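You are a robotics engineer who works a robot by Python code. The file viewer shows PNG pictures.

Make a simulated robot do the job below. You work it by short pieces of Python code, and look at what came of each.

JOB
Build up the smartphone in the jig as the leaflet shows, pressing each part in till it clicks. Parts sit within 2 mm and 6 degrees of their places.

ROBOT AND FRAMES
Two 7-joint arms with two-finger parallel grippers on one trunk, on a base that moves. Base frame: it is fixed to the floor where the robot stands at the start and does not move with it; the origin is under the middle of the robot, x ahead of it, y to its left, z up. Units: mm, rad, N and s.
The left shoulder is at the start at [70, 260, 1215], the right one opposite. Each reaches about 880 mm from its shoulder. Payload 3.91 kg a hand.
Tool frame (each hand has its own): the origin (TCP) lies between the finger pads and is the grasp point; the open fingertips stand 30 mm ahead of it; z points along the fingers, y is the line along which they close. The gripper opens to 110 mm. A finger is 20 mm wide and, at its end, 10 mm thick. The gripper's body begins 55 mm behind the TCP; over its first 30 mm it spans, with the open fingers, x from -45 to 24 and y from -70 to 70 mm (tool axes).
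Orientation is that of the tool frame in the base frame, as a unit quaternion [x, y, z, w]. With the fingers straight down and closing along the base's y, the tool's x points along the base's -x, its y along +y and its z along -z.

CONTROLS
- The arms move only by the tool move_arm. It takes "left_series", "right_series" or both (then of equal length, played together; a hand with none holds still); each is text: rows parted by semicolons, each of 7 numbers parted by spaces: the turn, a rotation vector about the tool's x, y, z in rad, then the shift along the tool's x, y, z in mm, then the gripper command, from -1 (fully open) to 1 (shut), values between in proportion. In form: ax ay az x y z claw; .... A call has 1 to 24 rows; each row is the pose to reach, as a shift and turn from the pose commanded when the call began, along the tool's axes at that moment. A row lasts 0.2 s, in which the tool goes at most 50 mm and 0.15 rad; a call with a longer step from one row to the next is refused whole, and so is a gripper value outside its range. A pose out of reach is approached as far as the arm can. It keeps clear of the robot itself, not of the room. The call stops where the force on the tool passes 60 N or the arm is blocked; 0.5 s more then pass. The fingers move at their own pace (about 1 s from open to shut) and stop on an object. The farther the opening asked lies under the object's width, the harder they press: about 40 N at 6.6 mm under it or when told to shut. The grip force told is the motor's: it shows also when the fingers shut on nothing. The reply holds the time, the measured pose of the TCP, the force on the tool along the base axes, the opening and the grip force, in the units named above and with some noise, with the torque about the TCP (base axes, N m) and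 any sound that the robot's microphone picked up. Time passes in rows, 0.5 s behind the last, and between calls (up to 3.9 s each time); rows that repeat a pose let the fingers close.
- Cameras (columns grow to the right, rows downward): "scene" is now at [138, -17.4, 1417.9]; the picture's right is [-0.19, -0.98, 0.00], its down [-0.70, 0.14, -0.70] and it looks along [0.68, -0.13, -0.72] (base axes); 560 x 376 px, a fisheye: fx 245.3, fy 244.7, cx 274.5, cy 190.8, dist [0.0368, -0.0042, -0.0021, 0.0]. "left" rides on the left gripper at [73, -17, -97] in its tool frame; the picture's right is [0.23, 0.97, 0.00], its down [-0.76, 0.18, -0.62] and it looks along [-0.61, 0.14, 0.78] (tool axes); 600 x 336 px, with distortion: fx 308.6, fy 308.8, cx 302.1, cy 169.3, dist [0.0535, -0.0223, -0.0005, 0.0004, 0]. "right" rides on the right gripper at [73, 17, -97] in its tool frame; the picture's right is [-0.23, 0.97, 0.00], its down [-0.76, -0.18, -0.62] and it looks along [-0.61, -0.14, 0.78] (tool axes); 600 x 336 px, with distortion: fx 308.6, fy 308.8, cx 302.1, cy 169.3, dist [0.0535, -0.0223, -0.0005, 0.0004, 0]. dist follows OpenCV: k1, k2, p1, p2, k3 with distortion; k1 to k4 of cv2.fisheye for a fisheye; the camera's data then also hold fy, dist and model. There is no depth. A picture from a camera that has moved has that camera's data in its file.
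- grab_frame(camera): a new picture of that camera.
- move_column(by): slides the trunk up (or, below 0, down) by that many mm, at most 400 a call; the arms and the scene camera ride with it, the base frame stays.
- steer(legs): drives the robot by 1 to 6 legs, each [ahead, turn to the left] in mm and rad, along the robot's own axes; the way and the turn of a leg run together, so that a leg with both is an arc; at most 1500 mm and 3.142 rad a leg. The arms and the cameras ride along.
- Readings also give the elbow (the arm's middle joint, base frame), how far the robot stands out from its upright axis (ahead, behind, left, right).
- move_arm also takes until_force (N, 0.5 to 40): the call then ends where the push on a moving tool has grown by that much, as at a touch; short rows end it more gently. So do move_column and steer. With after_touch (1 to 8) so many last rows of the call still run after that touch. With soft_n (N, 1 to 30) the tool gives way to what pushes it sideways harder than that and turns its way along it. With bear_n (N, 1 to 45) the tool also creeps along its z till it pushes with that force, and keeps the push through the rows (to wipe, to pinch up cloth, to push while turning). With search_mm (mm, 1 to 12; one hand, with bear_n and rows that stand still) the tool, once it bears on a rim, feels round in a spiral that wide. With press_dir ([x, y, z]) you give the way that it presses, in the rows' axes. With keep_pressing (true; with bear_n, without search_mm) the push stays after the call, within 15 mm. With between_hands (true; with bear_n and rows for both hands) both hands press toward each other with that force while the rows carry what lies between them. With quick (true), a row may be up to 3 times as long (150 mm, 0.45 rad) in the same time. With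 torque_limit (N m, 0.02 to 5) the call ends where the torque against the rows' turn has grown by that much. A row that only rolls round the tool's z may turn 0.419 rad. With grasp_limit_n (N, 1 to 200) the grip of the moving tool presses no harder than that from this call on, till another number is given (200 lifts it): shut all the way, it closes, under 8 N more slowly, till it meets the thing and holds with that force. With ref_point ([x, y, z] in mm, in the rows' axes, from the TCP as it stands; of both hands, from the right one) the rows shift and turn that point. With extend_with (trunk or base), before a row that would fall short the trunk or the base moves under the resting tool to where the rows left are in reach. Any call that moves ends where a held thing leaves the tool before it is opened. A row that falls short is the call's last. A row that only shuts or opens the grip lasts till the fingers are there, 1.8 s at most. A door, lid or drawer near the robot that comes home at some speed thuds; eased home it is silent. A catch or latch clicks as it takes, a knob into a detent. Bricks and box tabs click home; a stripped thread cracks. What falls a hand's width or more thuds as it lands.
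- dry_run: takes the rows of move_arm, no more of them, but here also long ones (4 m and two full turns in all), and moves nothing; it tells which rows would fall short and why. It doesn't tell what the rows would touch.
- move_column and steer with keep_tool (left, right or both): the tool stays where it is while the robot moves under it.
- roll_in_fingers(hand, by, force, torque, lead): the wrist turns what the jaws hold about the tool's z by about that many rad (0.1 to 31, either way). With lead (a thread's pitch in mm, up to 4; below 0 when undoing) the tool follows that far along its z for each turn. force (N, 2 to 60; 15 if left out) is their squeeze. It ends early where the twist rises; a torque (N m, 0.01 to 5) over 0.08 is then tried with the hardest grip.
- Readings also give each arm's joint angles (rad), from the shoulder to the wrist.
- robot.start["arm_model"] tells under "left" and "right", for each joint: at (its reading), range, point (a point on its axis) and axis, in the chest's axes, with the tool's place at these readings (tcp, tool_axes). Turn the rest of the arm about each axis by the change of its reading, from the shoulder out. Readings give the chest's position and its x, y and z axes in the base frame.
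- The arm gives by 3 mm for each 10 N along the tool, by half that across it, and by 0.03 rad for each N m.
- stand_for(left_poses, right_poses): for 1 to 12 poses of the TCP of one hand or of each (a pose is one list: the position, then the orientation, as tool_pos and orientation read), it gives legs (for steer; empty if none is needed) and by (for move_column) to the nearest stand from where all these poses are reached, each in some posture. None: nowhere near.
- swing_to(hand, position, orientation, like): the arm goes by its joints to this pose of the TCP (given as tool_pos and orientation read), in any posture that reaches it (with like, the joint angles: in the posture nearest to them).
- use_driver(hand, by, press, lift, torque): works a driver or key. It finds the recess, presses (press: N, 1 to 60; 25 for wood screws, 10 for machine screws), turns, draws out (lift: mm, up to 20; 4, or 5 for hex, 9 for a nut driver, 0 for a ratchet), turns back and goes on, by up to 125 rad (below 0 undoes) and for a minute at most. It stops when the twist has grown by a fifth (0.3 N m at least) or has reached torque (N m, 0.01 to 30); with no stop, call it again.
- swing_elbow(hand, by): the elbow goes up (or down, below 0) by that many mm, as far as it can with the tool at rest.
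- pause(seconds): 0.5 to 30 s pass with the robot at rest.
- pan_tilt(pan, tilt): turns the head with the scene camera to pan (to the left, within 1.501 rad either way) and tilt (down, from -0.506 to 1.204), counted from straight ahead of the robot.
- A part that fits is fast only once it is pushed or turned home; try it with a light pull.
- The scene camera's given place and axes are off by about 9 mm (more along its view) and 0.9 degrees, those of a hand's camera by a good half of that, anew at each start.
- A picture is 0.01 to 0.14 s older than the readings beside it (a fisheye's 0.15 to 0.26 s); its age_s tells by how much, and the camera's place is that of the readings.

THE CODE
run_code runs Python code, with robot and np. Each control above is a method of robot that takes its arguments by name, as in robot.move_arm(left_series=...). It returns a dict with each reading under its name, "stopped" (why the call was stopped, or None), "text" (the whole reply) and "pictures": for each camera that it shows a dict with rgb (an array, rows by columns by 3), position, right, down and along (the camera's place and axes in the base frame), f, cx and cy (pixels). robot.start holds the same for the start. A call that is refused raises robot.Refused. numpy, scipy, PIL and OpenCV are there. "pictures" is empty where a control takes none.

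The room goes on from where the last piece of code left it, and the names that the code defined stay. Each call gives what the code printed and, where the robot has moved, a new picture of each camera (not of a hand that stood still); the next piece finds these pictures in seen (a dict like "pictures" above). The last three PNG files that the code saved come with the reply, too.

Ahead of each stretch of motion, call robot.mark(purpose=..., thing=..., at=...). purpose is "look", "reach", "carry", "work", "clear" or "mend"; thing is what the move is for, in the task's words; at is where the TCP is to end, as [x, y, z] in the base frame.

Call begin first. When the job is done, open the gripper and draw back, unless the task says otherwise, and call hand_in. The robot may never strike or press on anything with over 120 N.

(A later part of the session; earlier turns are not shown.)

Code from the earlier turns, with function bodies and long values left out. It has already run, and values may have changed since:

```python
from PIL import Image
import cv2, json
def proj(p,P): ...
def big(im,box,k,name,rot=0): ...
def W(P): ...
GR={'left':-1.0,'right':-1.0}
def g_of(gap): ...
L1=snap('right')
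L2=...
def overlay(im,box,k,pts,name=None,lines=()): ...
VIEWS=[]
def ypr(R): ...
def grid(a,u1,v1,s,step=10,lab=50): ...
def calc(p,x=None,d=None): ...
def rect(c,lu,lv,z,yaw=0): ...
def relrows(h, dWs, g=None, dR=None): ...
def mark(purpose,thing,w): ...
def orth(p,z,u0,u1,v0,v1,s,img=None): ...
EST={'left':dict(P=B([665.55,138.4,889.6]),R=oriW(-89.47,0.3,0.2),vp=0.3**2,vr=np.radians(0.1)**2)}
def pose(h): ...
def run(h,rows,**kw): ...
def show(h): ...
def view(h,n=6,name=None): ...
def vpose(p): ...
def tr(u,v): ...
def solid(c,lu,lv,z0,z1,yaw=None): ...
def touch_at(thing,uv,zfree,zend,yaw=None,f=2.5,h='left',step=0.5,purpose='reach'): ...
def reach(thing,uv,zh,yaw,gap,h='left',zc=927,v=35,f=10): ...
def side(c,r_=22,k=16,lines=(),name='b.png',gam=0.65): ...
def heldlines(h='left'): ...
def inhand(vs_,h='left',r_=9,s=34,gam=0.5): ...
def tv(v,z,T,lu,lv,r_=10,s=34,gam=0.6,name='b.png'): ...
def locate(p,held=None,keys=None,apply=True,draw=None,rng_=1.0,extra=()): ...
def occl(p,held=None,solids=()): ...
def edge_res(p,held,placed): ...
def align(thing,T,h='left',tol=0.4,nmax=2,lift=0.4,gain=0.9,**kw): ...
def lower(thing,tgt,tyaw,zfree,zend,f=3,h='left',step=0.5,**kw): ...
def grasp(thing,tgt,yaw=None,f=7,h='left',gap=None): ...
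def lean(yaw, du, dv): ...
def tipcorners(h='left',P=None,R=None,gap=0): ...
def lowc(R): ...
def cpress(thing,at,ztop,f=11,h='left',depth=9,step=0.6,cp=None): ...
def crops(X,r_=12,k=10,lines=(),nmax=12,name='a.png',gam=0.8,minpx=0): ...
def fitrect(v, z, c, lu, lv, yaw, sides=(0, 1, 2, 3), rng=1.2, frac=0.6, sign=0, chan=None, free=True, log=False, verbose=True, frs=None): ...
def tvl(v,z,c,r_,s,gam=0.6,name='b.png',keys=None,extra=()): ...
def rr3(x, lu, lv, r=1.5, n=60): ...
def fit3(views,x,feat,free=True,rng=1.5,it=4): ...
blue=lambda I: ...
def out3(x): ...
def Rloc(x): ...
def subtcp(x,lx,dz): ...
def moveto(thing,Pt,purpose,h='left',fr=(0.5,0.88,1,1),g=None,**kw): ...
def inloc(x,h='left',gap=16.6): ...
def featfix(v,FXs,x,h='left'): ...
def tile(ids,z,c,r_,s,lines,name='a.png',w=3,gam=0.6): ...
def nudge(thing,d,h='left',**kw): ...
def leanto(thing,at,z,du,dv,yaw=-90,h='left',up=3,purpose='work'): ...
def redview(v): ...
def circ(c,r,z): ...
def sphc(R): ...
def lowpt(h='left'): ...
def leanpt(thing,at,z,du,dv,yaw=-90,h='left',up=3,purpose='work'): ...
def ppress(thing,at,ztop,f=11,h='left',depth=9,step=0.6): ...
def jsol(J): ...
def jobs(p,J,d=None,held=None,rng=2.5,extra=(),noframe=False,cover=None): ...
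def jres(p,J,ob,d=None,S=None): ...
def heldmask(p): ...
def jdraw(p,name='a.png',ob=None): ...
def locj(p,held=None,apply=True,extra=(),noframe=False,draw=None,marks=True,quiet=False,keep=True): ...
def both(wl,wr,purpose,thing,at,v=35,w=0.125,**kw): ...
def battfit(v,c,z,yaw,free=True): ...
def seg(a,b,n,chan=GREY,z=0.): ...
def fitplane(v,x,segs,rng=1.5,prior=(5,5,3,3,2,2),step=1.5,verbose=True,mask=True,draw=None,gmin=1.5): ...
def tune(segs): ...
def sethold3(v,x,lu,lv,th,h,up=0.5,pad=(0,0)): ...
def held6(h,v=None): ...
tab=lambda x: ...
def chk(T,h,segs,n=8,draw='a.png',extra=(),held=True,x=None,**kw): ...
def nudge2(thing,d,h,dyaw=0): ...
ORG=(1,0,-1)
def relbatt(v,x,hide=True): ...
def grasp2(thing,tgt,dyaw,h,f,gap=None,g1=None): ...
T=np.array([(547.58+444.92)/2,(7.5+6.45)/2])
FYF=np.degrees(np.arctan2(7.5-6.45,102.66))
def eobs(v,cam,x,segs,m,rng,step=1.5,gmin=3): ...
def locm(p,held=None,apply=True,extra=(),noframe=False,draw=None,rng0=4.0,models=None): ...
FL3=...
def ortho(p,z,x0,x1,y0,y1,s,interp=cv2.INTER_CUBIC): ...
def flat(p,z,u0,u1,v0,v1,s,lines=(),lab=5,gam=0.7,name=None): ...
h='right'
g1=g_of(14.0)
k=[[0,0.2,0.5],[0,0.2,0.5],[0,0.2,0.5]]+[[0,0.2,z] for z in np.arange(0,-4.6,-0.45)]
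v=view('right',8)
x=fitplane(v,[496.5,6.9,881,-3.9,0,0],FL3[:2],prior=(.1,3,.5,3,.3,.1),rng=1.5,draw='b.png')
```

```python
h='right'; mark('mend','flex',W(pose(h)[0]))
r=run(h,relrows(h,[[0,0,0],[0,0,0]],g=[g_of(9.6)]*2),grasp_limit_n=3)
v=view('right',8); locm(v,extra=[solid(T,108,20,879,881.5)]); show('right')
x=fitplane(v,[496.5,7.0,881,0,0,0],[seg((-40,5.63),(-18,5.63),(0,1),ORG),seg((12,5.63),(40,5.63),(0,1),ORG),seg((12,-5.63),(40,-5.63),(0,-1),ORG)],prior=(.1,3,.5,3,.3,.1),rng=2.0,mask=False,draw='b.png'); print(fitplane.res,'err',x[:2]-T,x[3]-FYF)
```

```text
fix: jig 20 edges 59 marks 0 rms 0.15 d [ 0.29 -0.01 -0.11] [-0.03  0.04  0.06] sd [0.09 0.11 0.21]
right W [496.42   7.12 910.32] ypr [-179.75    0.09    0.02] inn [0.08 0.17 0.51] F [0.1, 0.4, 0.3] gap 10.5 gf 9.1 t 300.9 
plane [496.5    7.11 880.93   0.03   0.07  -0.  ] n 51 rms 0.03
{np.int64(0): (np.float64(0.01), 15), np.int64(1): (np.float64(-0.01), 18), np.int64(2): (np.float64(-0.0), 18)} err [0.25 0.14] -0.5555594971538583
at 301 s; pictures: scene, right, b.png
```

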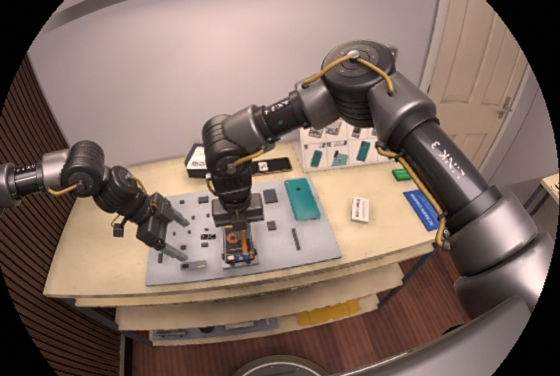

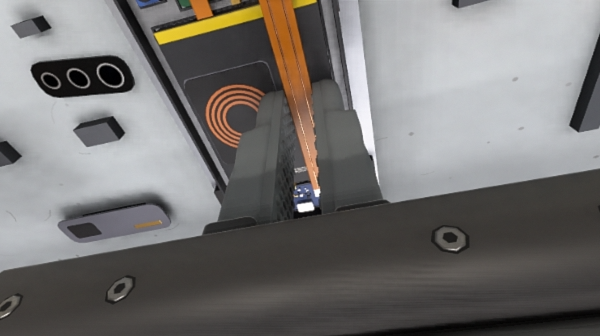

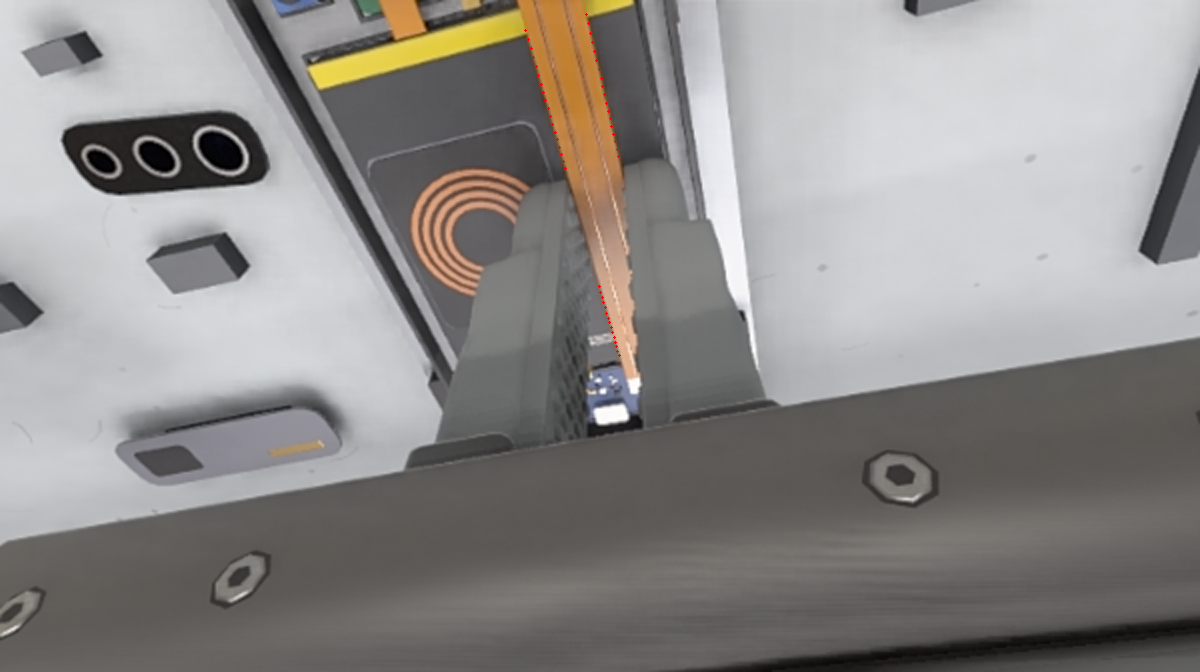

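```python
h='right'; mark('mend','flex',W(pose(h)[0])); rv=np.array([0,0,np.radians(0.55)])
r=run(h,relrows(h,[[0,0,0.1]]*4,g=[GR[h]]*3+[g_of(14.0)],dR=[rv*.6,rv,rv,rv]))
v=view('right',8); locm(v,extra=[solid(T,108,20,879,881.5)]); show('right')
FL4=[seg((-40,5.63),(-18,5.63),(0,1),ORG),seg((12,5.63),(40,5.63),(0,1),ORG),seg((12,-5.63),(40,-5.63),(0,-1),ORG),seg((-48.3,2),(-48.3,4.5),(-1,0),ORG)]
x=fitplane(v,[496.5,7.0,881,0.5,0,0],FL4,prior=(2,3,.3,3,.1,.1),rng=2.0,mask=False,draw='b.png'); print(fitplane.res,'err',x[:2]-T,x[3]-FYF)
```

```text
fix: jig 19 edges 58 marks 0 rms 0.13 d [-0.05 -0.33 -0.14] [-0.02  0.04  0.16] sd [0.09 0.11 0.21]
right W [496.37   6.65 910.39] ypr [-179.09    0.07    0.04] inn [-0.03 -0.84  0.69] F [0.1, -0.3, 1.6] gap 13.8 gf 0.2 t 301.9 
plane [496.59   7.37 880.89   0.75   0.01  -0.  ] n 54 rms 0.04
{np.int64(0): (np.float64(0.01), 15), np.int64(1): (np.float64(-0.01), 19), np.int64(2): (np.float64(-0.01), 18), np.int64(3): (np.float64(-0.0), 2)} err [0.34 0.39] 0.16558012813951506
at 302 s; pictures: scene, right, b.png
```

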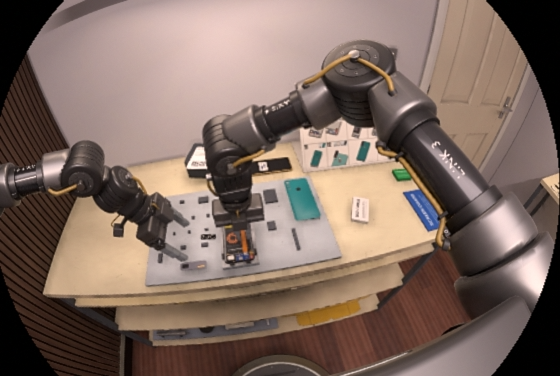

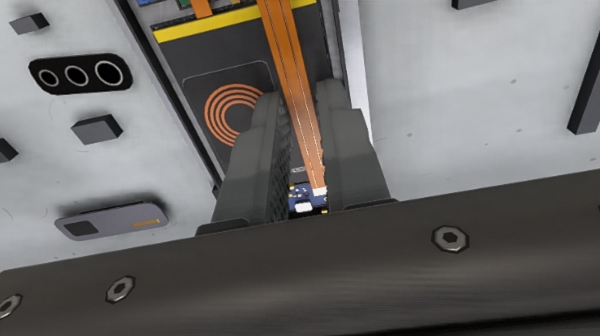

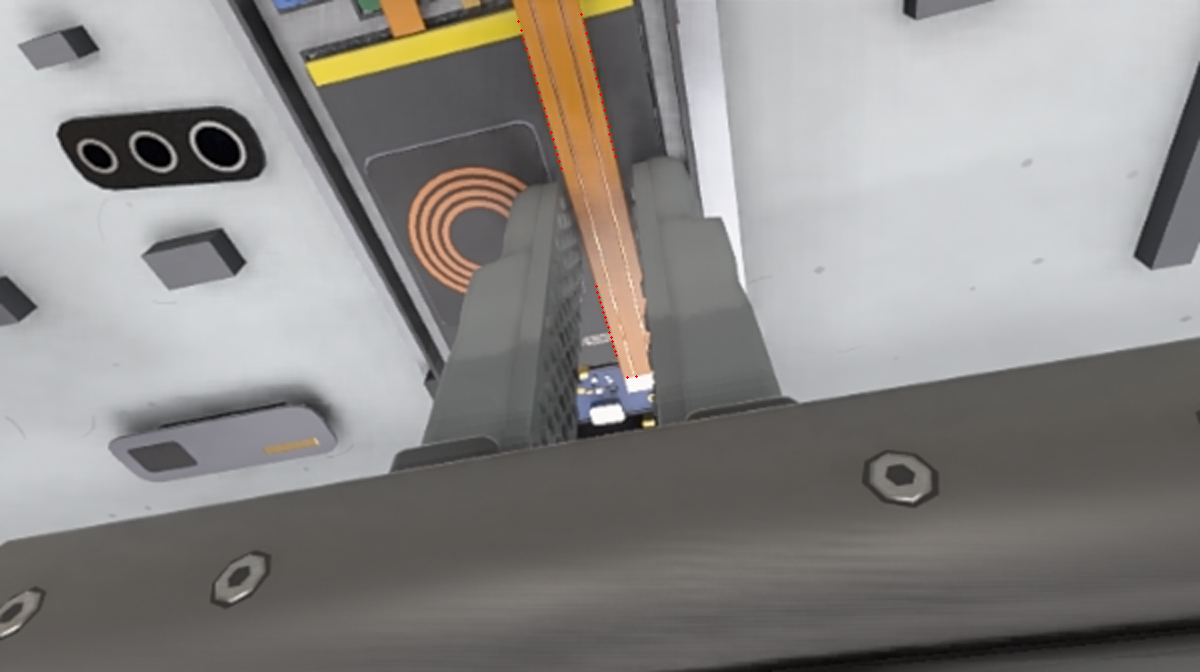

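```python
h='right'; mark('clear','flex',W(pose(h)[0])+[0,-2,6])
r=run(h,relrows(h,[[0,0.5,1.5],[0,0.5,4],[0,-0.8,6],[0,-2,6]]))
v=view('right',8); locm(v,extra=[solid(T,108,20,879,881.5)]); show('right')
x=fitplane(v,[496.5,7.3,881,0.6,0,0],FL4,prior=(2,3,.3,3,.1,.1),rng=2.0,mask=False,draw='b.png'); print(fitplane.res,'err',x[:2]-T,x[3]-FYF)
```

```text
fix: jig 21 edges 59 marks 0 rms 0.18 d [-0.26  0.22  0.56] [-0.05  0.12  0.08] sd [0.12 0.13 0.23]
right W [496.13   4.96 916.92] ypr [-179.08   -0.03    0.08] inn [ 0.09  0.45 -0.14] F [-0.3, 0.2, 0.3] gap 13.9 gf 0.0 t 303.0 
plane [496.48   7.3  881.     0.73   0.    -0.  ] n 52 rms 0.03
{np.int64(0): (np.float64(0.0), 15), np.int64(1): (np.float64(-0.01), 18), np.int64(2): (np.float64(-0.0), 17), np.int64(3): (np.float64(0.0), 2)} err [0.23 0.33] 0.13967530005630502
at 303 s; pictures: scene, right, b.png
```

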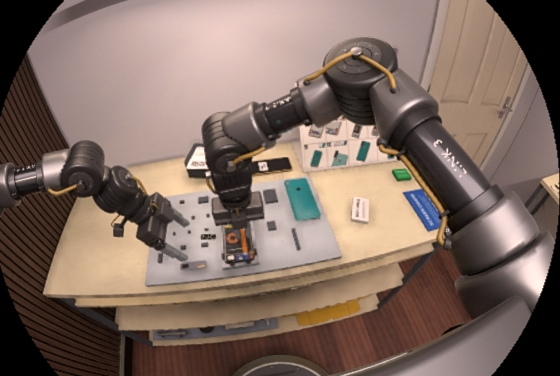

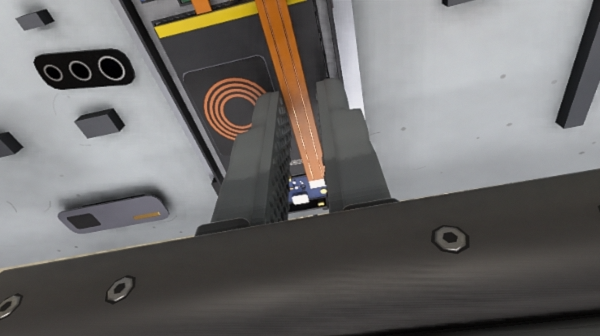

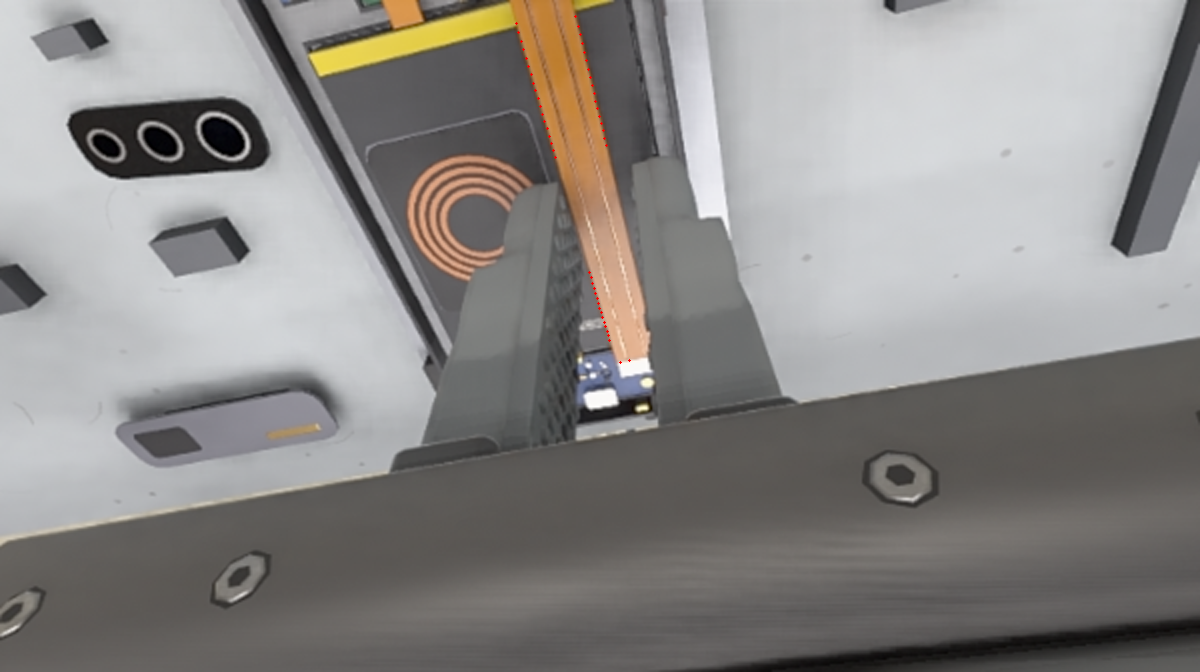

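```python
h='right'; P,R=pose(h); p=W(P); z0=p[2]-30; d=np.array([496.3,4.7])-p[:2]
zs=[z0,z0,883.5,882.4]+list(np.arange(881.8,870,-0.55)); k=[[*d,z-z0] for z in zs][:24]
mark('work','flex',[496.3,4.7,910]); r=run(h,relrows(h,k,g=[1.0]*len(k)),until_force=10,grasp_limit_n=8); EST[h]['R']=R; EST[h]['vp']=.25; print(r.get('heard'))
v=view('right',8); locm(v,extra=[solid(T,108,20,879,881.5)]); show('right')
x=fitplane(v,[496.5,7.3,880,0.6,0,0],FL4[1:3],prior=(.1,3,.5,3,.1,.1),rng=2.0,mask=True,draw='b.png'); print(fitplane.res,'err',x[:2]-T,x[3]-FYF)
vl=view('left',10); locj(vl,apply=False); c=calc(vl)
overlay(np.clip((vl['f32']/255)**0.6*255,0,255).astype(np.uint8),(210,135,390,215),7,[],'a.png',lines=[proj(c,rect(T,107.4,11.2,880,FYF))])
```

```text
>> heard: snap
snap
fix: jig 36 edges 69 marks 0 rms 0.19 d [-0.3   0.43  0.05] [-0.01  0.02 -0.13] sd [0.07 0.08 0.15]
right W [496.14   5.08 909.93] ypr [-179.21   -0.04    0.09] inn [ 0.71 -0.24  1.04] F [0.9, 0.4, 0.7] gap 0.1 gf 0.2 t 307.4 STOP stopped in row 16 (right hand): the force on the tool change
plane [496.5    7.38 879.18   0.7    0.01  -0.  ] n 35 rms 0.04
{np.int64(0): (np.float64(-0.01), 17), np.int64(1): (np.float64(-0.02), 18)} err [0.25 0.41] 0.11021990165705964
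jig fix n 72 marks 2 rms 0.28 d [-0.5  -0.1   0.59] [ 0.16 -0.03  0.11] sd [0.4  0.51 0.54]
at 307 s; pictures: scene, right, b.png, a.png
```

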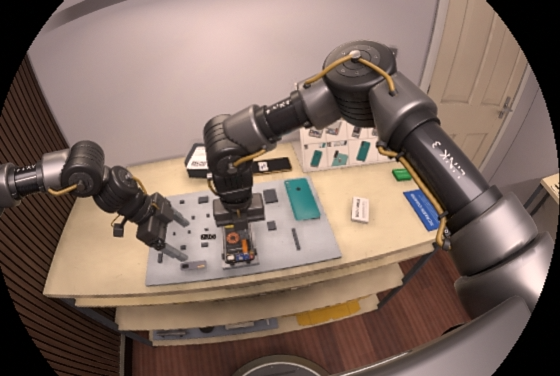

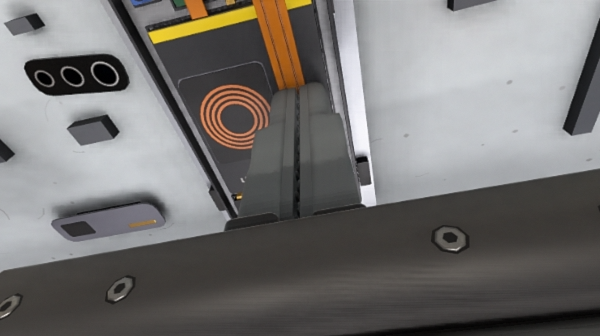

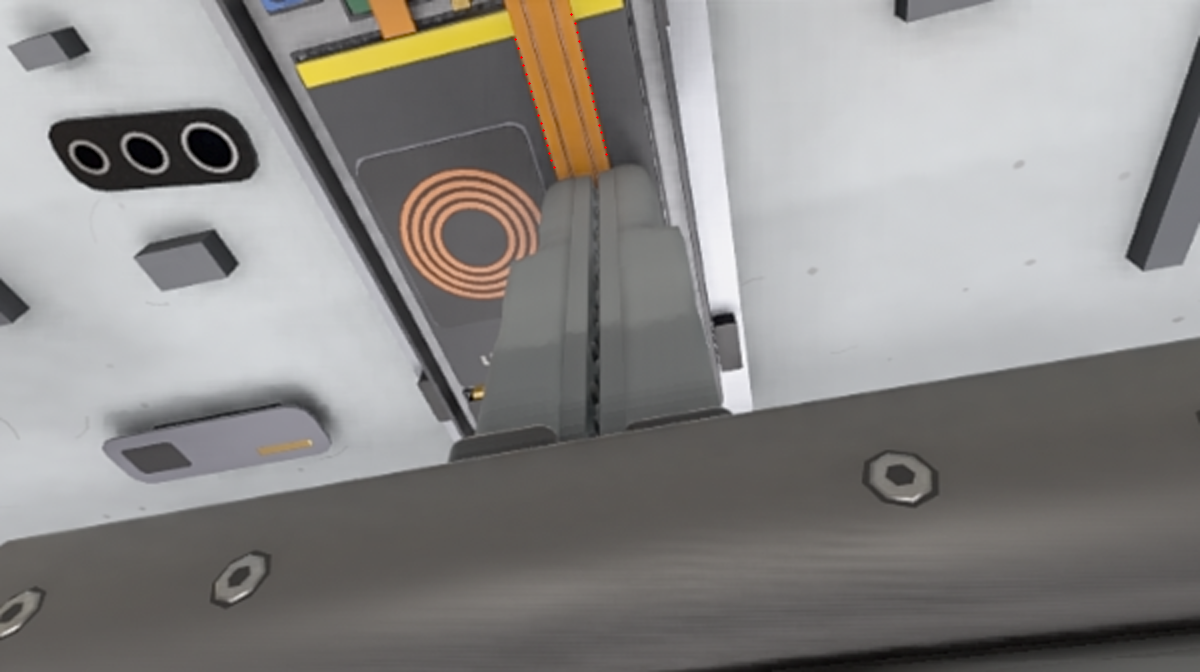

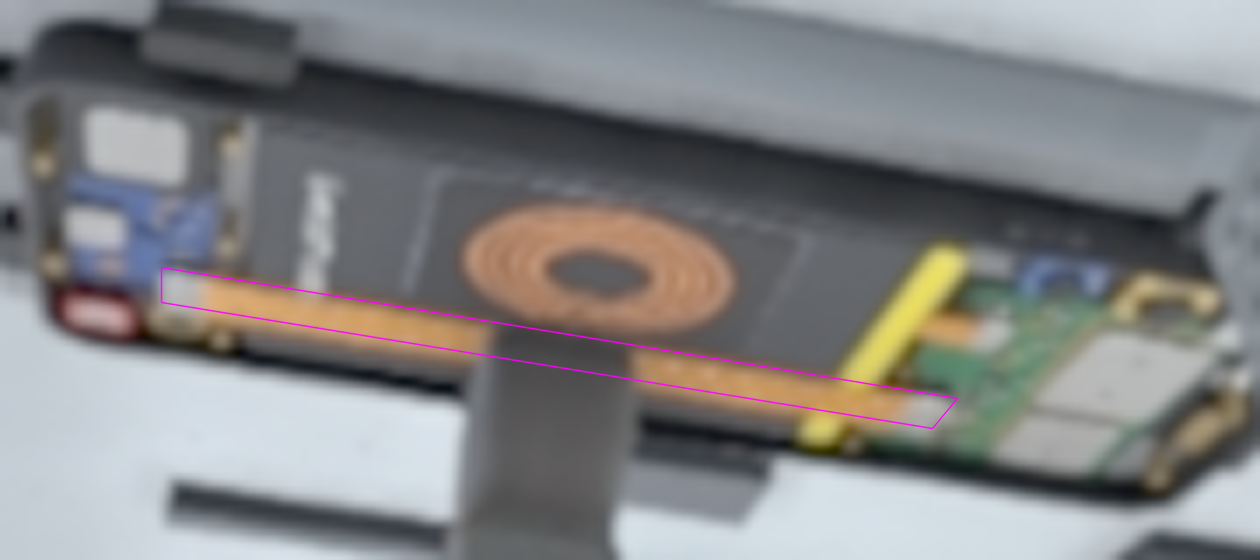

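```python
EST['right']['vp']=.3**2
def vis(pts,maxd=330,need_d=True):
    out=[]
    for i,p in enumerate(VIEWS):
        if need_d and 'd' not in p: continue
        c=calc(p); m=occl(p); ok=True
        for X in pts:
            d=np.array(X)-c['position']; uv=proj(c,[X])[0]
            if not(d@c['along']>0.5*np.linalg.norm(d) and 3<uv[0]<596 and 3<uv[1]<332 and np.linalg.norm(d)<maxd) or m[int(uv[1]),int(uv[0])]: ok=False; break
        if ok: out.append((round(np.linalg.norm(np.mean(pts,0)-c['position'])),i,p['hand'][0]))
    return sorted(out)
a=vis(rect((438,142),24,72,868)[:4]); print(a)
b=vis(rect((673,29),46,52,868)[:4]); print(b)
ims=[flat(VIEWS[i],868,420,460,100,185,9,lab=10) for d,i,h in a[:2]]+[flat(VIEWS[i],868,420,460,100,185,9,lab=10) for d,i,h in a if h=='r'][:1]
Image.fromarray(np.vstack(ims)).save('a.png')
ims=[flat(VIEWS[i],868,642,704,-5,65,9,lab=10) for d,i,h in b[:1]]+[flat(VIEWS[i],868,642,704,-5,65,9,lab=10) for d,i,h in b if h=='r'][:1]
Image.fromarray(np.hstack(ims)).save('b.png')
```

```text
[(171, 85, 'l'), (191, 130, 'l'), (215, 101, 'l'), (233, 170, 'r'), (233, 172, 'r'), (234, 171, 'r'), (234, 174, 'r'), (238, 173, 'r')]
[(185, 83, 'l'), (187, 65, 'l'), (187, 67, 'l'), (187, 68, 'l'), (188, 66, 'l'), (189, 82, 'l'), (190, 63, 'l'), (193, 80, 'l'), (195, 69, 'l'), (196, 32, 'l'), (197, 22, 'l'), (197, 24, 'l'), (197, 30, 'l'), (197, 78, 'l'), (200, 15, 'l'), (201, 20, 'l'), (201, 81, 'l'), (202, 21, 'l'), (202, 26, 'l'), (203, 27, 'l'), (204, 25, 'l'), (204, 60, 'l'), (205, 56, 'l'), (206, 57, 'l'), (206, 58, 'l'), (207, 12, 'l'), (207, 13, 'l'), (207, 18, 'l'), (208, 19, 'l'), (208, 59, 'l'), (209, 9, 'l'), (209, 11, 'l'), (209, 52, 'l'), (209, 55, 'l'), (211, 14, 'l'), (211, 50, 'l'), (212, 49, 'l'), (214, 47, 'l'), (214, 48, 'l'), (215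, 8, 'l'), (215, 45, 'l'), (216, 51, 'l'), (218, 39, 'l'), (219, 42, 'l'), (225, 37, 'l'), (225, 41, 'l'), (249, 3, 'l')]
at 307 s; pictures: a.png, b.png
```

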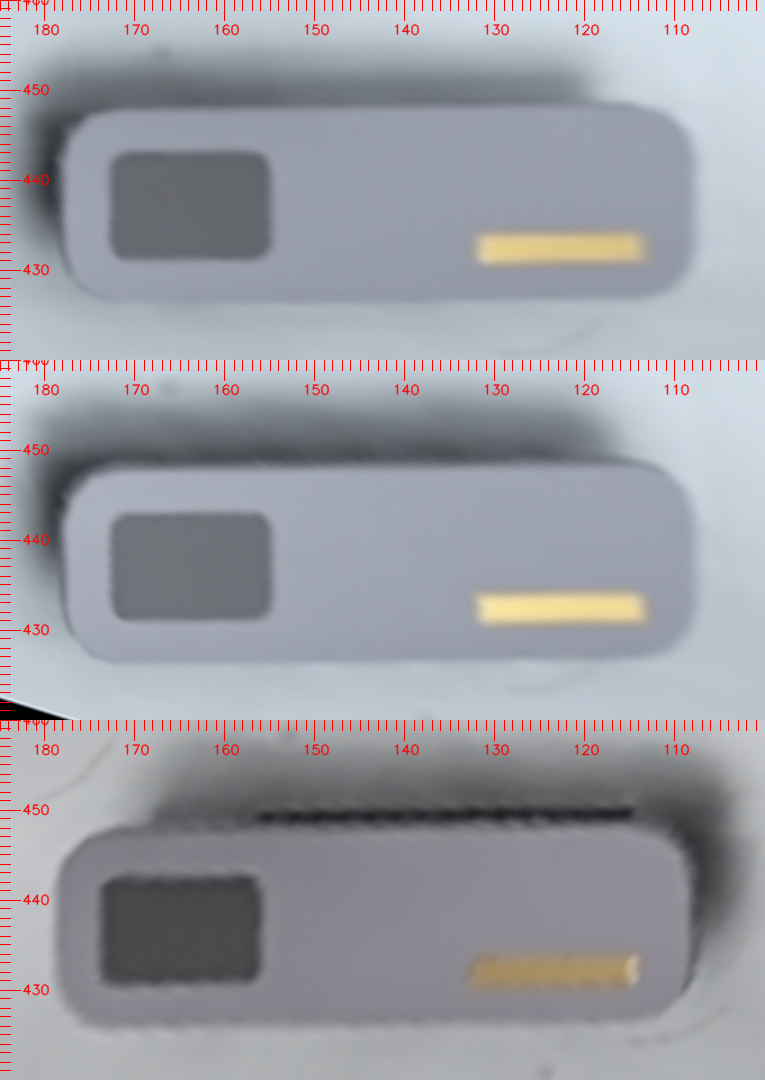

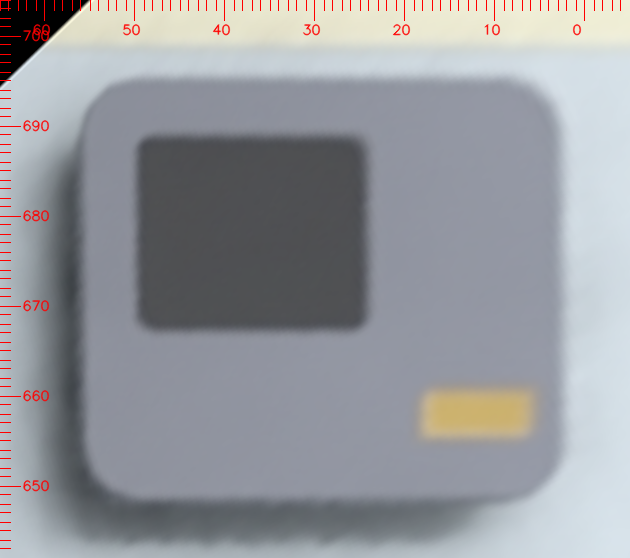

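```python
import inspect
big(L2['rgb'],(240,45,480,180),5,'a.png')
Image.fromarray(L1['rgb']).resize((1200,672),Image.BICUBIC).save('b.png')
Image.fromarray(L2['rgb']).resize((1200,672),Image.BICUBIC).save('c.png')
print(L1.keys(),L2.keys())
```

```text
dict_keys(['position', 'right', 'down', 'along', 'f', 'cx', 'cy', 'fy', 'dist', 'model', 'age_s', 'rgb', 'f32', 'pstd', 'istd', 'g', 'hand', 'tp', 'tR']) dict_keys(['position', 'right', 'down', 'along', 'f', 'cx', 'cy', 'fy', 'dist', 'model', 'age_s', 'rgb', 'f32', 'pstd', 'istd', 'g'])
at 307 s; pictures: a.png, b.png, c.png
```

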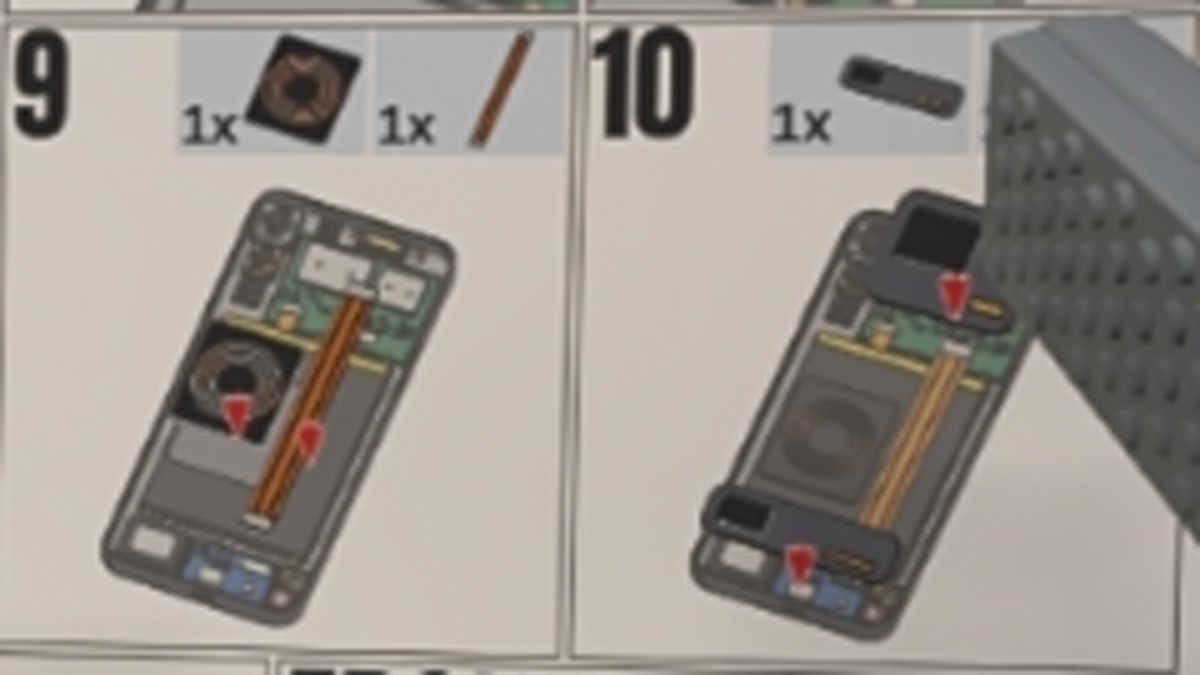

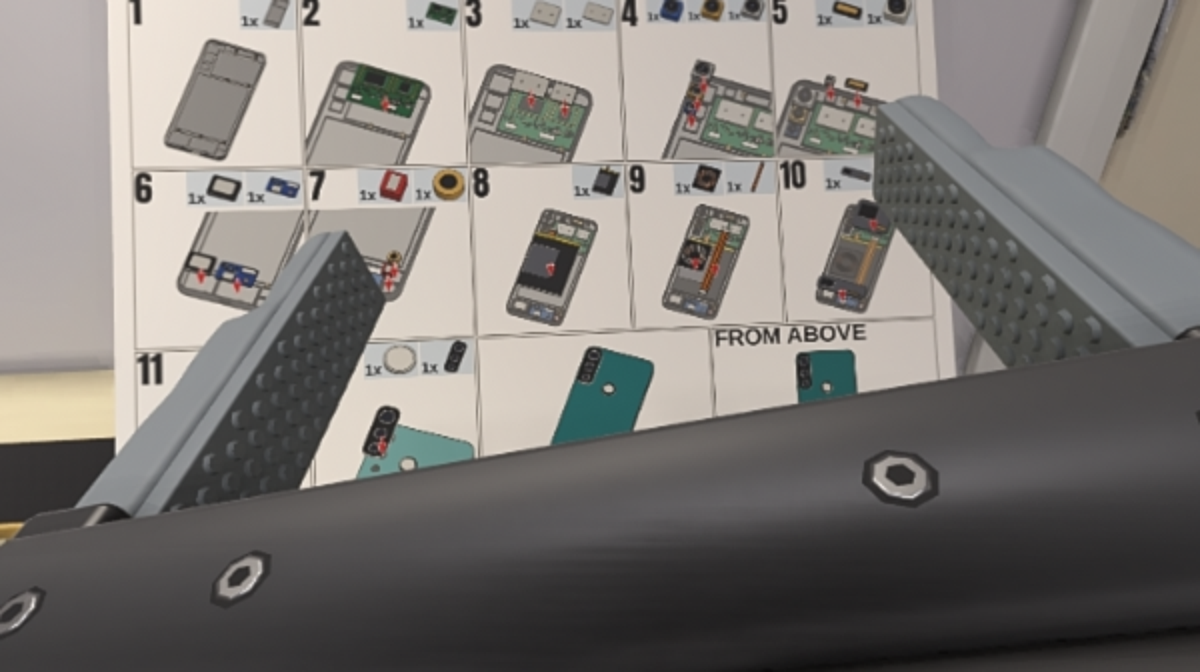

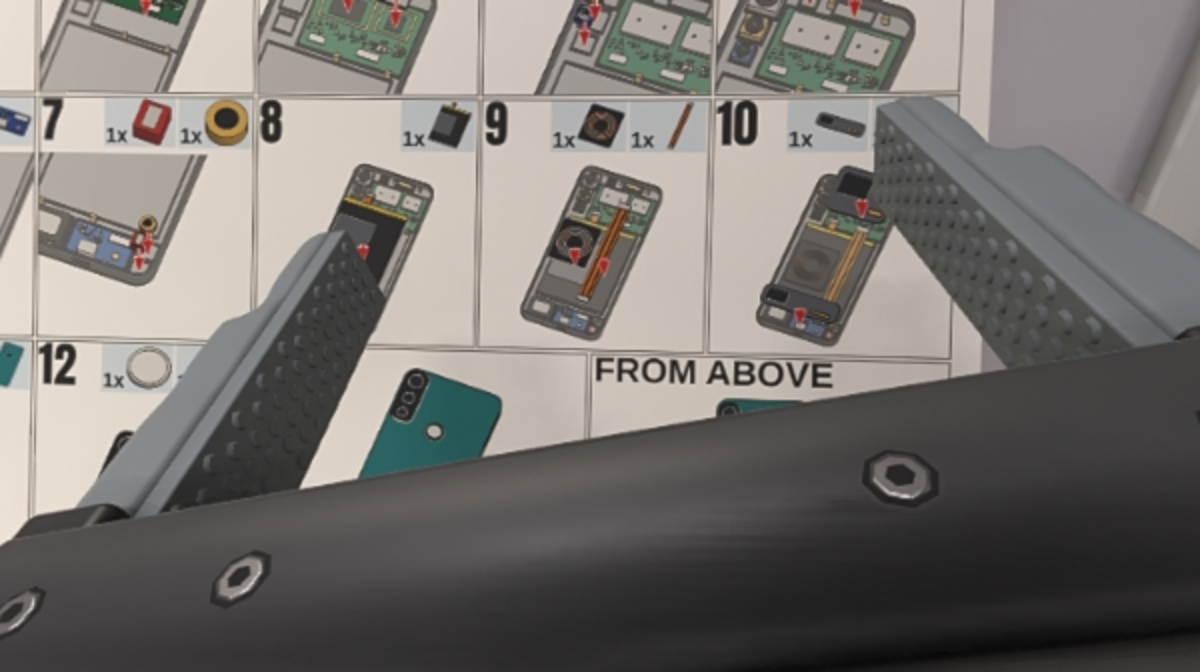

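```python
vL=view('left',8)
Image.fromarray(vL['rgb']).resize((1200,672),Image.BICUBIC).save('a.png')
vR=view('right',8)
Image.fromarray(vR['rgb']).resize((1200,672),Image.BICUBIC).save('b.png')
s=robot.grab_frame(camera='scene'); s=s['pictures']['scene'] if 'pictures' in s else s
Image.fromarray(s['rgb']).resize((1120,752),Image.BICUBIC).save('c.png')
print(len(VIEWS))
for i,v in enumerate(VIEWS):
    P,R=vpose(v)
    print(i,v['hand'],W(P).round(0),ypr(R).round(0),v.get('name'),'d' in v) if i%1==0 and i>len(VIEWS)-200 else None
```

```text
902.] [-86.  -0.  -0.] V23 True
29 left [475. 212. 890.] [-86.   0.  -0.] V24 True
30 left [568.   3. 917.] [-89.  -0.   0.] None True
31 left [569.   1. 911.] [-89.  -0.   0.] None True
32 left [568.   2. 917.] [-89.  -0.   0.] None True
33 left [549.   8. 917.] [-89.  -0.  -0.] None True
34 left [549.   8. 908.] [-89.   0.  -0.] None True
35 left [598. 192. 906.] [-90.   0.   0.] V30 True
36 left [598. 192. 898.] [-90.   0.  -0.] V31 True
37 left [550.  49. 918.] [-90.  -0.   0.] None True
38 right [ 515. -150.  985.] [ 90. -28.   0.] None False
39 left [550.  49. 907.] [-89.  -0.   0.] None True
40 right [ 515. -150.  985.] [ 90. -28.   0.] None False
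41 left [550.  48. 918.] [-89.   0.   0.] None True
42 left [550.  47. 910.] [-89.  -0.   0.] None True
43 left [598. 149. 906.] [-90.  -0.   0.] V36 True
44 left [598. 147. 899.] [-89.  -0.  -0.] V37 True
45 left [563.  47. 915.] [-90.  -0.  -0.] None True
46 right [ 515. -150.  985.] [ 90. -28.   0.] None False
47 left [563.  46. 915.] [-90.  -0.  -0.] None True
48 left [563.  46. 915.] [-90.   0.  -0.] None True
49 left [562.  48. 910.] [-90.   0.  -0.] None True
50 left [564.  47. 911.] [-90.   0.  -0.] None True
51 left [563.  48. 917.] [-89.   0.  -0.] None True
52 left [568.  48. 911.] [-89.   0.  -0.] None True
53 left [598. 105. 906.] [-90.  -0.   0.] V42 True
54 left [598. 104. 899.] [-89.  -0.   0.] V43 True
55 left [578.  51. 918.] [-90.   0.  -0.] None True
56 left [579.  50. 912.] [-89.  -0.   0.] None True
57 left [578.  51. 912.] [-89.  -0.   0.] None True
58 left [578.  52. 912.] [-89.  -0.   0.] None True
59 left [579.  47. 918.] [-89.  -0.   0.] None True
60 left [576.  45. 912.] [-89.  -0.   0.] None True
61 left [547. 110. 904.] [-90.  -0.   0.] V48 True
62 left [549. 109. 899.] [-90.   0.   0.] V49 True
63 left [585.  14. 917.] [-89.  -0.   0.] None True
64 right [ 515. -150.  985.] [ 90. -28.   0.] None False
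65 left [585.  15. 912.] [-89.  -0.   0.] None True
66 left [585.  15. 913.] [-89.  -0.   0.] None True
67 left [585.  14. 913.] [-89.  -0.   0.] None True
68 left [584.  14. 912.] [-89.  -0.   0.] None True
69 left [580.  13. 920.] [-89.  -0.   0.] None True
70 left [580.  13. 920.] [-89.  -0.   0.] None False
71 right [ 515. -150.  985.] [ 90. -28.   0.] None False
72 left [580.  13. 916.] [-89. -13.  -9.] None True
73 right [ 515. -150.  985.] [ 90. -28.   0.] None False
74 left [581.  13. 910.] [-89. -13.  -9.] None True
75 right [ 515. -150.  985.] [ 90. -28.   0.] None False
76 left [598. 243. 907.] [-90.  -0.  -0.] fc1 True
77 left [597. 238. 897.] [-90.  -0.  -0.] fc2 True
78 left [584.  32. 918.] [-90.   0.   0.] None True
79 right [ 515. -150.  985.] [ 90. -28.   0.] None False
80 left [584.  32. 912.] [-90.   0.   0.] None True
81 left [582.  33. 920.] [-89.   0.   0.] None True
82 left [580.  32. 917.] [-90. -11.  -8.] None True
83 left [580.  31. 911.] [-90. -11.  -8.] None True
84 left [497. 175. 908.] [-88.  -0.   0.] sp1 True
85 left [497. 173. 898.] [-88.  -0.  -0.] sp2 True
86 left [438.  41. 917.] [-90.   0.   0.] None True
87 left [440.  43. 912.] [-90.   0.   0.] None True
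88 left [440.  43. 912.] [-90.   0.   0.] None True
89 left [441.  39. 919.] [-90.   0.   0.] None True
90 left [443.  36. 909.] [-90.   0.   0.] None True
91 left [503. 251. 903.] [-157.  -18.    1.] sb1 True
92 left [500. 248. 893.] [-157.  -18.    1.] sb2 True
93 left [501. 248. 893.] [-157.  -18.    1.] sb3 True
94 left [439.  13. 917.] [-89.   0.   0.] None True
95 left [440.  12. 912.] [-90.   0.   0.] None True
96 left [439.  13. 912.] [-89.  -0.   0.] None True
97 left [440.  13. 912.] [-89.  -0.   0.] None True
98 left [441.  13. 920.] [-89.  -0.   0.] None True
99 left [442.  10. 909.] [-89.   0.   0.] None True
100 right [ 515. -150.  985.] [ 90. -28.   0.] None False
101 left [548. 205. 907.] [-90.  -0.  -0.] rd1 True
102 left [547. 204. 900.] [-89.  -0.  -0.] rd2 True
103 left [434.  -7. 916.] [-89.   0.  -0.] None True
104 right [ 515. -150.  985.] [ 90. -28.   0.] None False
105 left [435.  -7. 912.] [-90.   0.   0.] None True
106 left [435.  -7. 912.] [-90.   0.   0.] None True
107 left [434.  -8. 913.] [-90.   0.   0.] None True
108 left [434.  -7. 913.] [-90.   0.   0.] None True
109 left [436.  -4. 919.] [-89.   0.   0.] None True
110 right [ 515. -150.  985.] [ 90. -28.   0.] None False
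111 left [436.  -4. 919.] [-89.   0.   0.] None True
112 left [440.  -7. 918.] [-89.  11.   7.] None True
113 right [ 515. -150.  985.] [ 90. -28.   0.] None False
114 left [438.  -9. 912.] [-89.  11.   7.] None True
115 right [ 515. -150.  985.] [ 90. -28.   0.] None False
116 left [439.  -7. 912.] [-89.  11.   7.] None True
117 right [ 515. -150.  985.] [ 90. -28.   0.] None False
118 left [438.  -7. 912.] [-89.  11.   7.] None True
119 right [ 515. -150.  985.] [ 90. -28.   0.] None False
120 left [438.  -8. 912.] [-89.  11.   7.] None True
121 right [ 515. -150.  985.] [ 90. -28.   0.] None False
122 left [438.  -9. 911.] [-89.  11.   7.] None True
123 right [ 515. -150.  985.] [ 90. -28.   0.] None False
124 left [445.  -5. 918.] [-89.  11.   7.] None True
125 right [ 515. -150.  985.] [ 90. -28.   0.] None False
126 left [439.  -6. 915.] [-89.  11.   7.] None True
127 right [ 515. -150.  985.] [ 90. -28.   0.] None False
128 left [439.  -7. 912.] [-89.  11.   7.] None True
129 right [ 515. -150.  985.] [ 90. -28.   0.] None False
130 left [547. 165. 905.] [-89.  -0.  -0.] mo1 True
131 left [548. 163. 898.] [-89.  -0.  -0.] mo2 True
132 left [548. 163. 898.] [-89.  -0.  -0.] mo3 True
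133 left [445.  -4. 915.] [-89.   0.  -0.] None True
134 right [ 515. -150.  985.] [ 90. -28.   0.] None False
135 left [444.  -4. 911.] [-89.   0.  -0.] None True
136 left [444.  -3. 911.] [-89.   0.  -0.] None True
137 left [445.  -3. 911.] [-89.   0.  -0.] None True
138 left [445.  -2. 920.] [-89.   0.  -0.] None True
139 right [ 515. -150.  985.] [ 90. -28.   0.] None False
140 left [446.  -5. 916.] [-92.   9. -19.] None True
141 right [ 515. -150.  985.] [ 90. -28.   0.] None False
142 left [447.  -5. 910.] [-92.   9. -19.] None True
143 right [ 515. -150.  985.] [ 90. -28.   0.] None False
144 right [ 515. -150.  985.] [ 90. -28.   0.] R9 False
145 right [642. -98. 914.] [90. -0.  0.] ba1 False
146 right [ 640. -100.  899.] [90. -0.  0.] ba2 False
147 right [496.   8. 917.] [90.  0. -0.] ba3 True
148 left [481. 161. 944.] [-90. -25.   0.] None True
149 right [496.   9. 908.] [90.  0. -0.] None True
150 left [481. 161. 944.] [-90. -25.   0.] None True
151 right [496.   9. 908.] [90.  0. -0.] None True
152 right [496.  20. 920.] [90.  0. -0.] None True
153 right [497.  22. 909.] [90.  0.  0.] None True
154 right [529. -73. 908.] [90. -0. -0.] co1 True
155 right [529. -71. 897.] [90. -0. -0.] co2 False
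156 right [495.  33. 915.] [91. -0.  0.] None True
157 right [496.  35. 909.] [91. -0.  0.] None True
158 right [496.  35. 910.] [91. -0.  0.] None True
159 right [496.  35. 918.] [91. -0.  0.] None True
160 right [497.  35. 910.] [91. -0.  0.] None True
161 right [ 482. -125.  909.] [180.   1.   0.] fl1 True
162 right [ 490. -127.  896.] [-179.    1.    0.] fl2 False
163 right [513.   7. 916.] [-180.    0.   -0.] None True
164 right [513.   8. 910.] [-180.    0.   -0.] None True
165 left [481. 161. 944.] [-90. -25.   0.] None True
166 right [513.   7. 910.] [-180.    0.   -0.] None True
167 right [500.   4. 920.] [-180.    0.   -0.] None True
168 left [481. 161. 944.] [-90. -25.   0.] None True
169 right [496.   7. 912.] [-180.    0.   -0.] None True
170 right [496.   7. 910.] [-180.    0.   -0.] None True
171 right [496.   7. 910.] [-180.    0.    0.] None True
172 right [496.   7. 910.] [-179.    0.    0.] None True
173 right [496.   5. 917.] [-179.   -0.    0.] None True
174 right [496.   5. 910.] [-179.   -0.    0.] None True
175 left [481. 161. 944.] [-90. -25.   0.] None True
176 left [481. 161. 944.] [-90. -25.   0.] None False
177 right [496.   5. 910.] [-179.   -0.    0.] None False
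at 307 s; pictures: a.png, b.png, c.png
```

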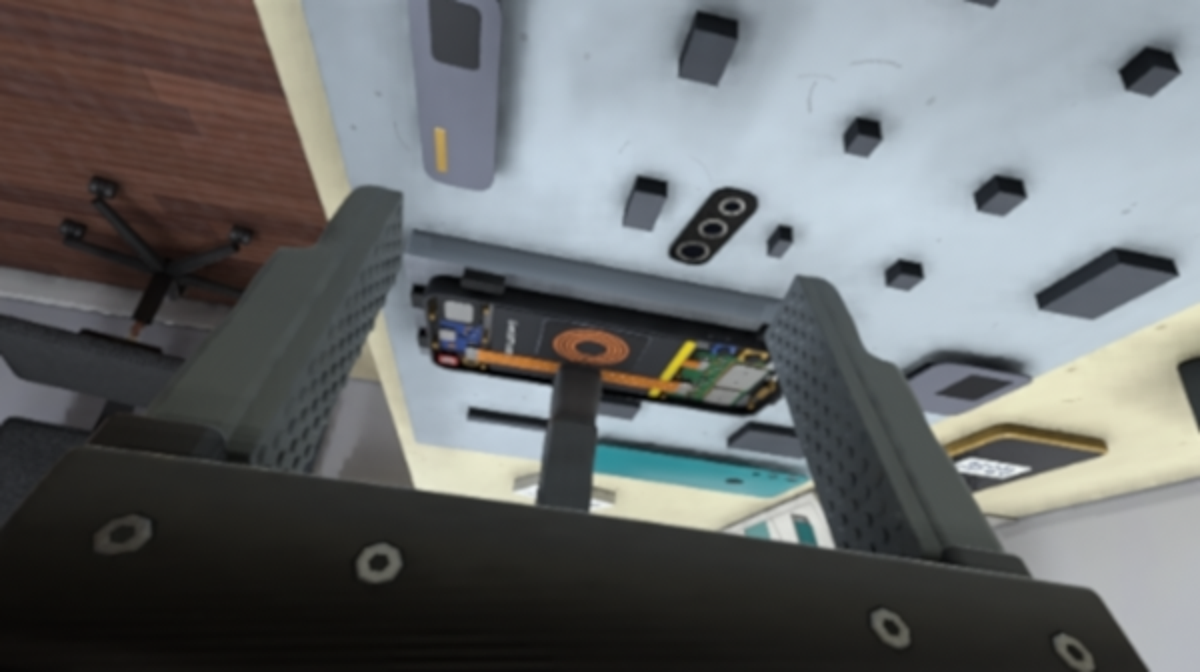

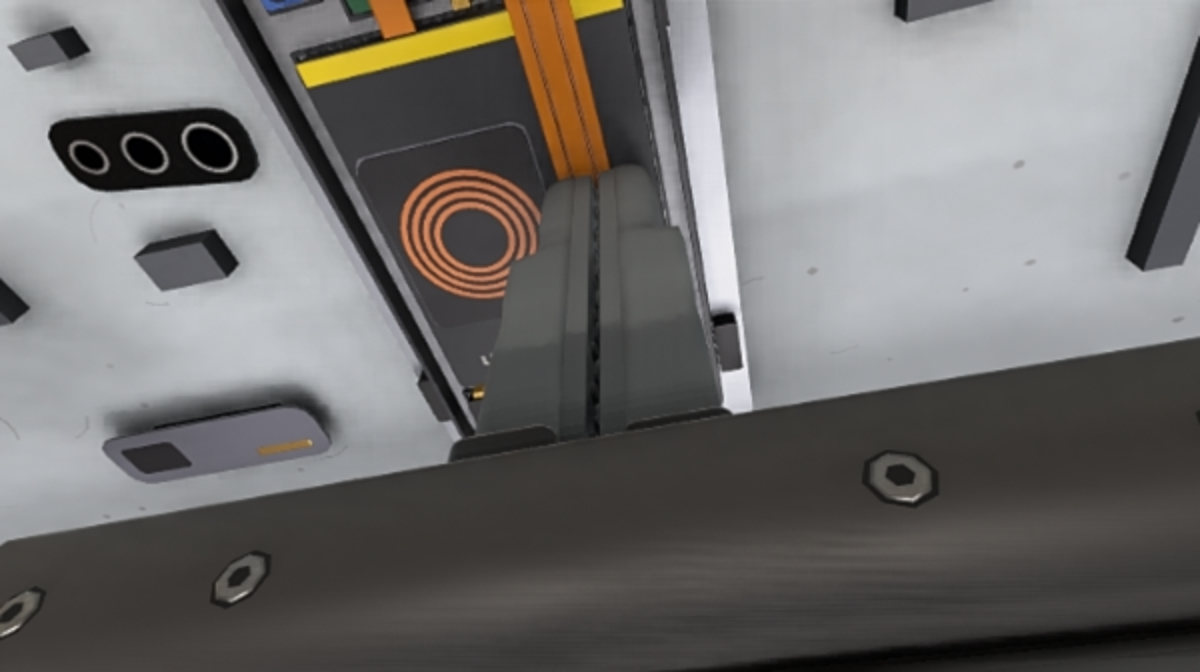

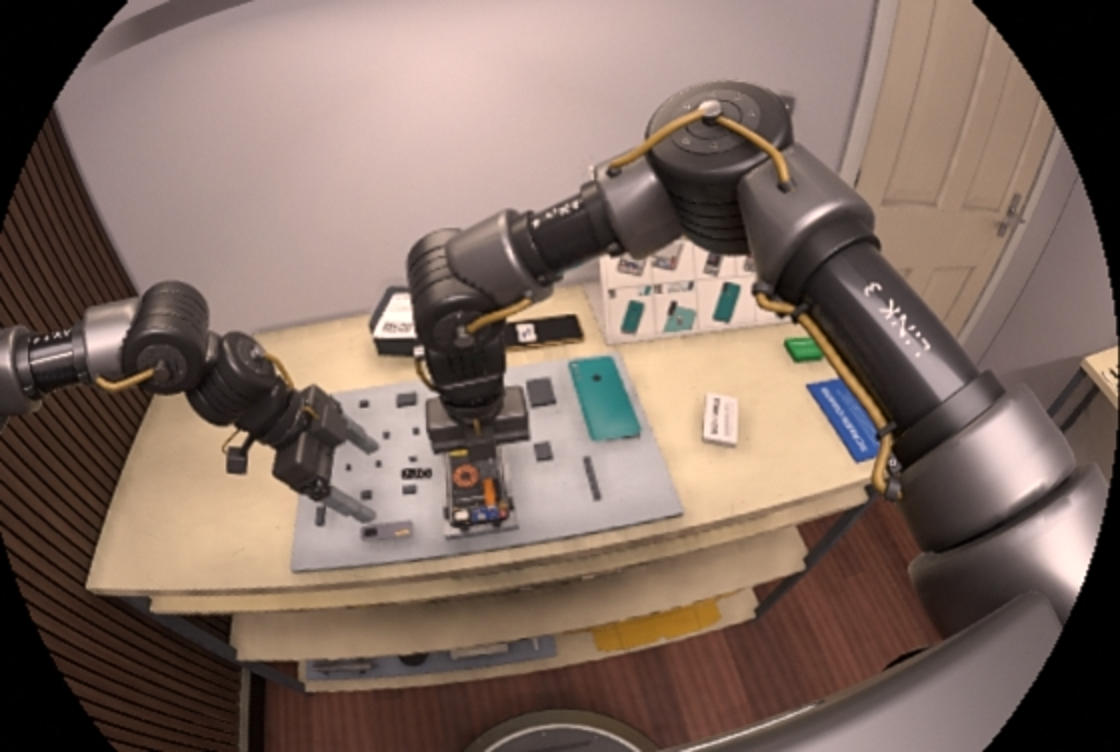

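```python
a=flat(VIEWS[138],880.3,420,460,-20,66,13); b=flat(VIEWS[98],880.3,420,460,-20,66,13)
Image.fromarray(np.vstack([a,b])).save('a.png')
a=flat(VIEWS[147],880.3,420,460,-20,66,13); b=flat(VIEWS[159],880.3,420,460,-20,66,13)
Image.fromarray(np.vstack([a,b])).save('b.png')
a=flat(VIEWS[81],880.3,530,595,-20,66,13)
Image.fromarray(a).save('c.png')
```

```text
at 307 s; pictures: a.png, b.png, c.png
```

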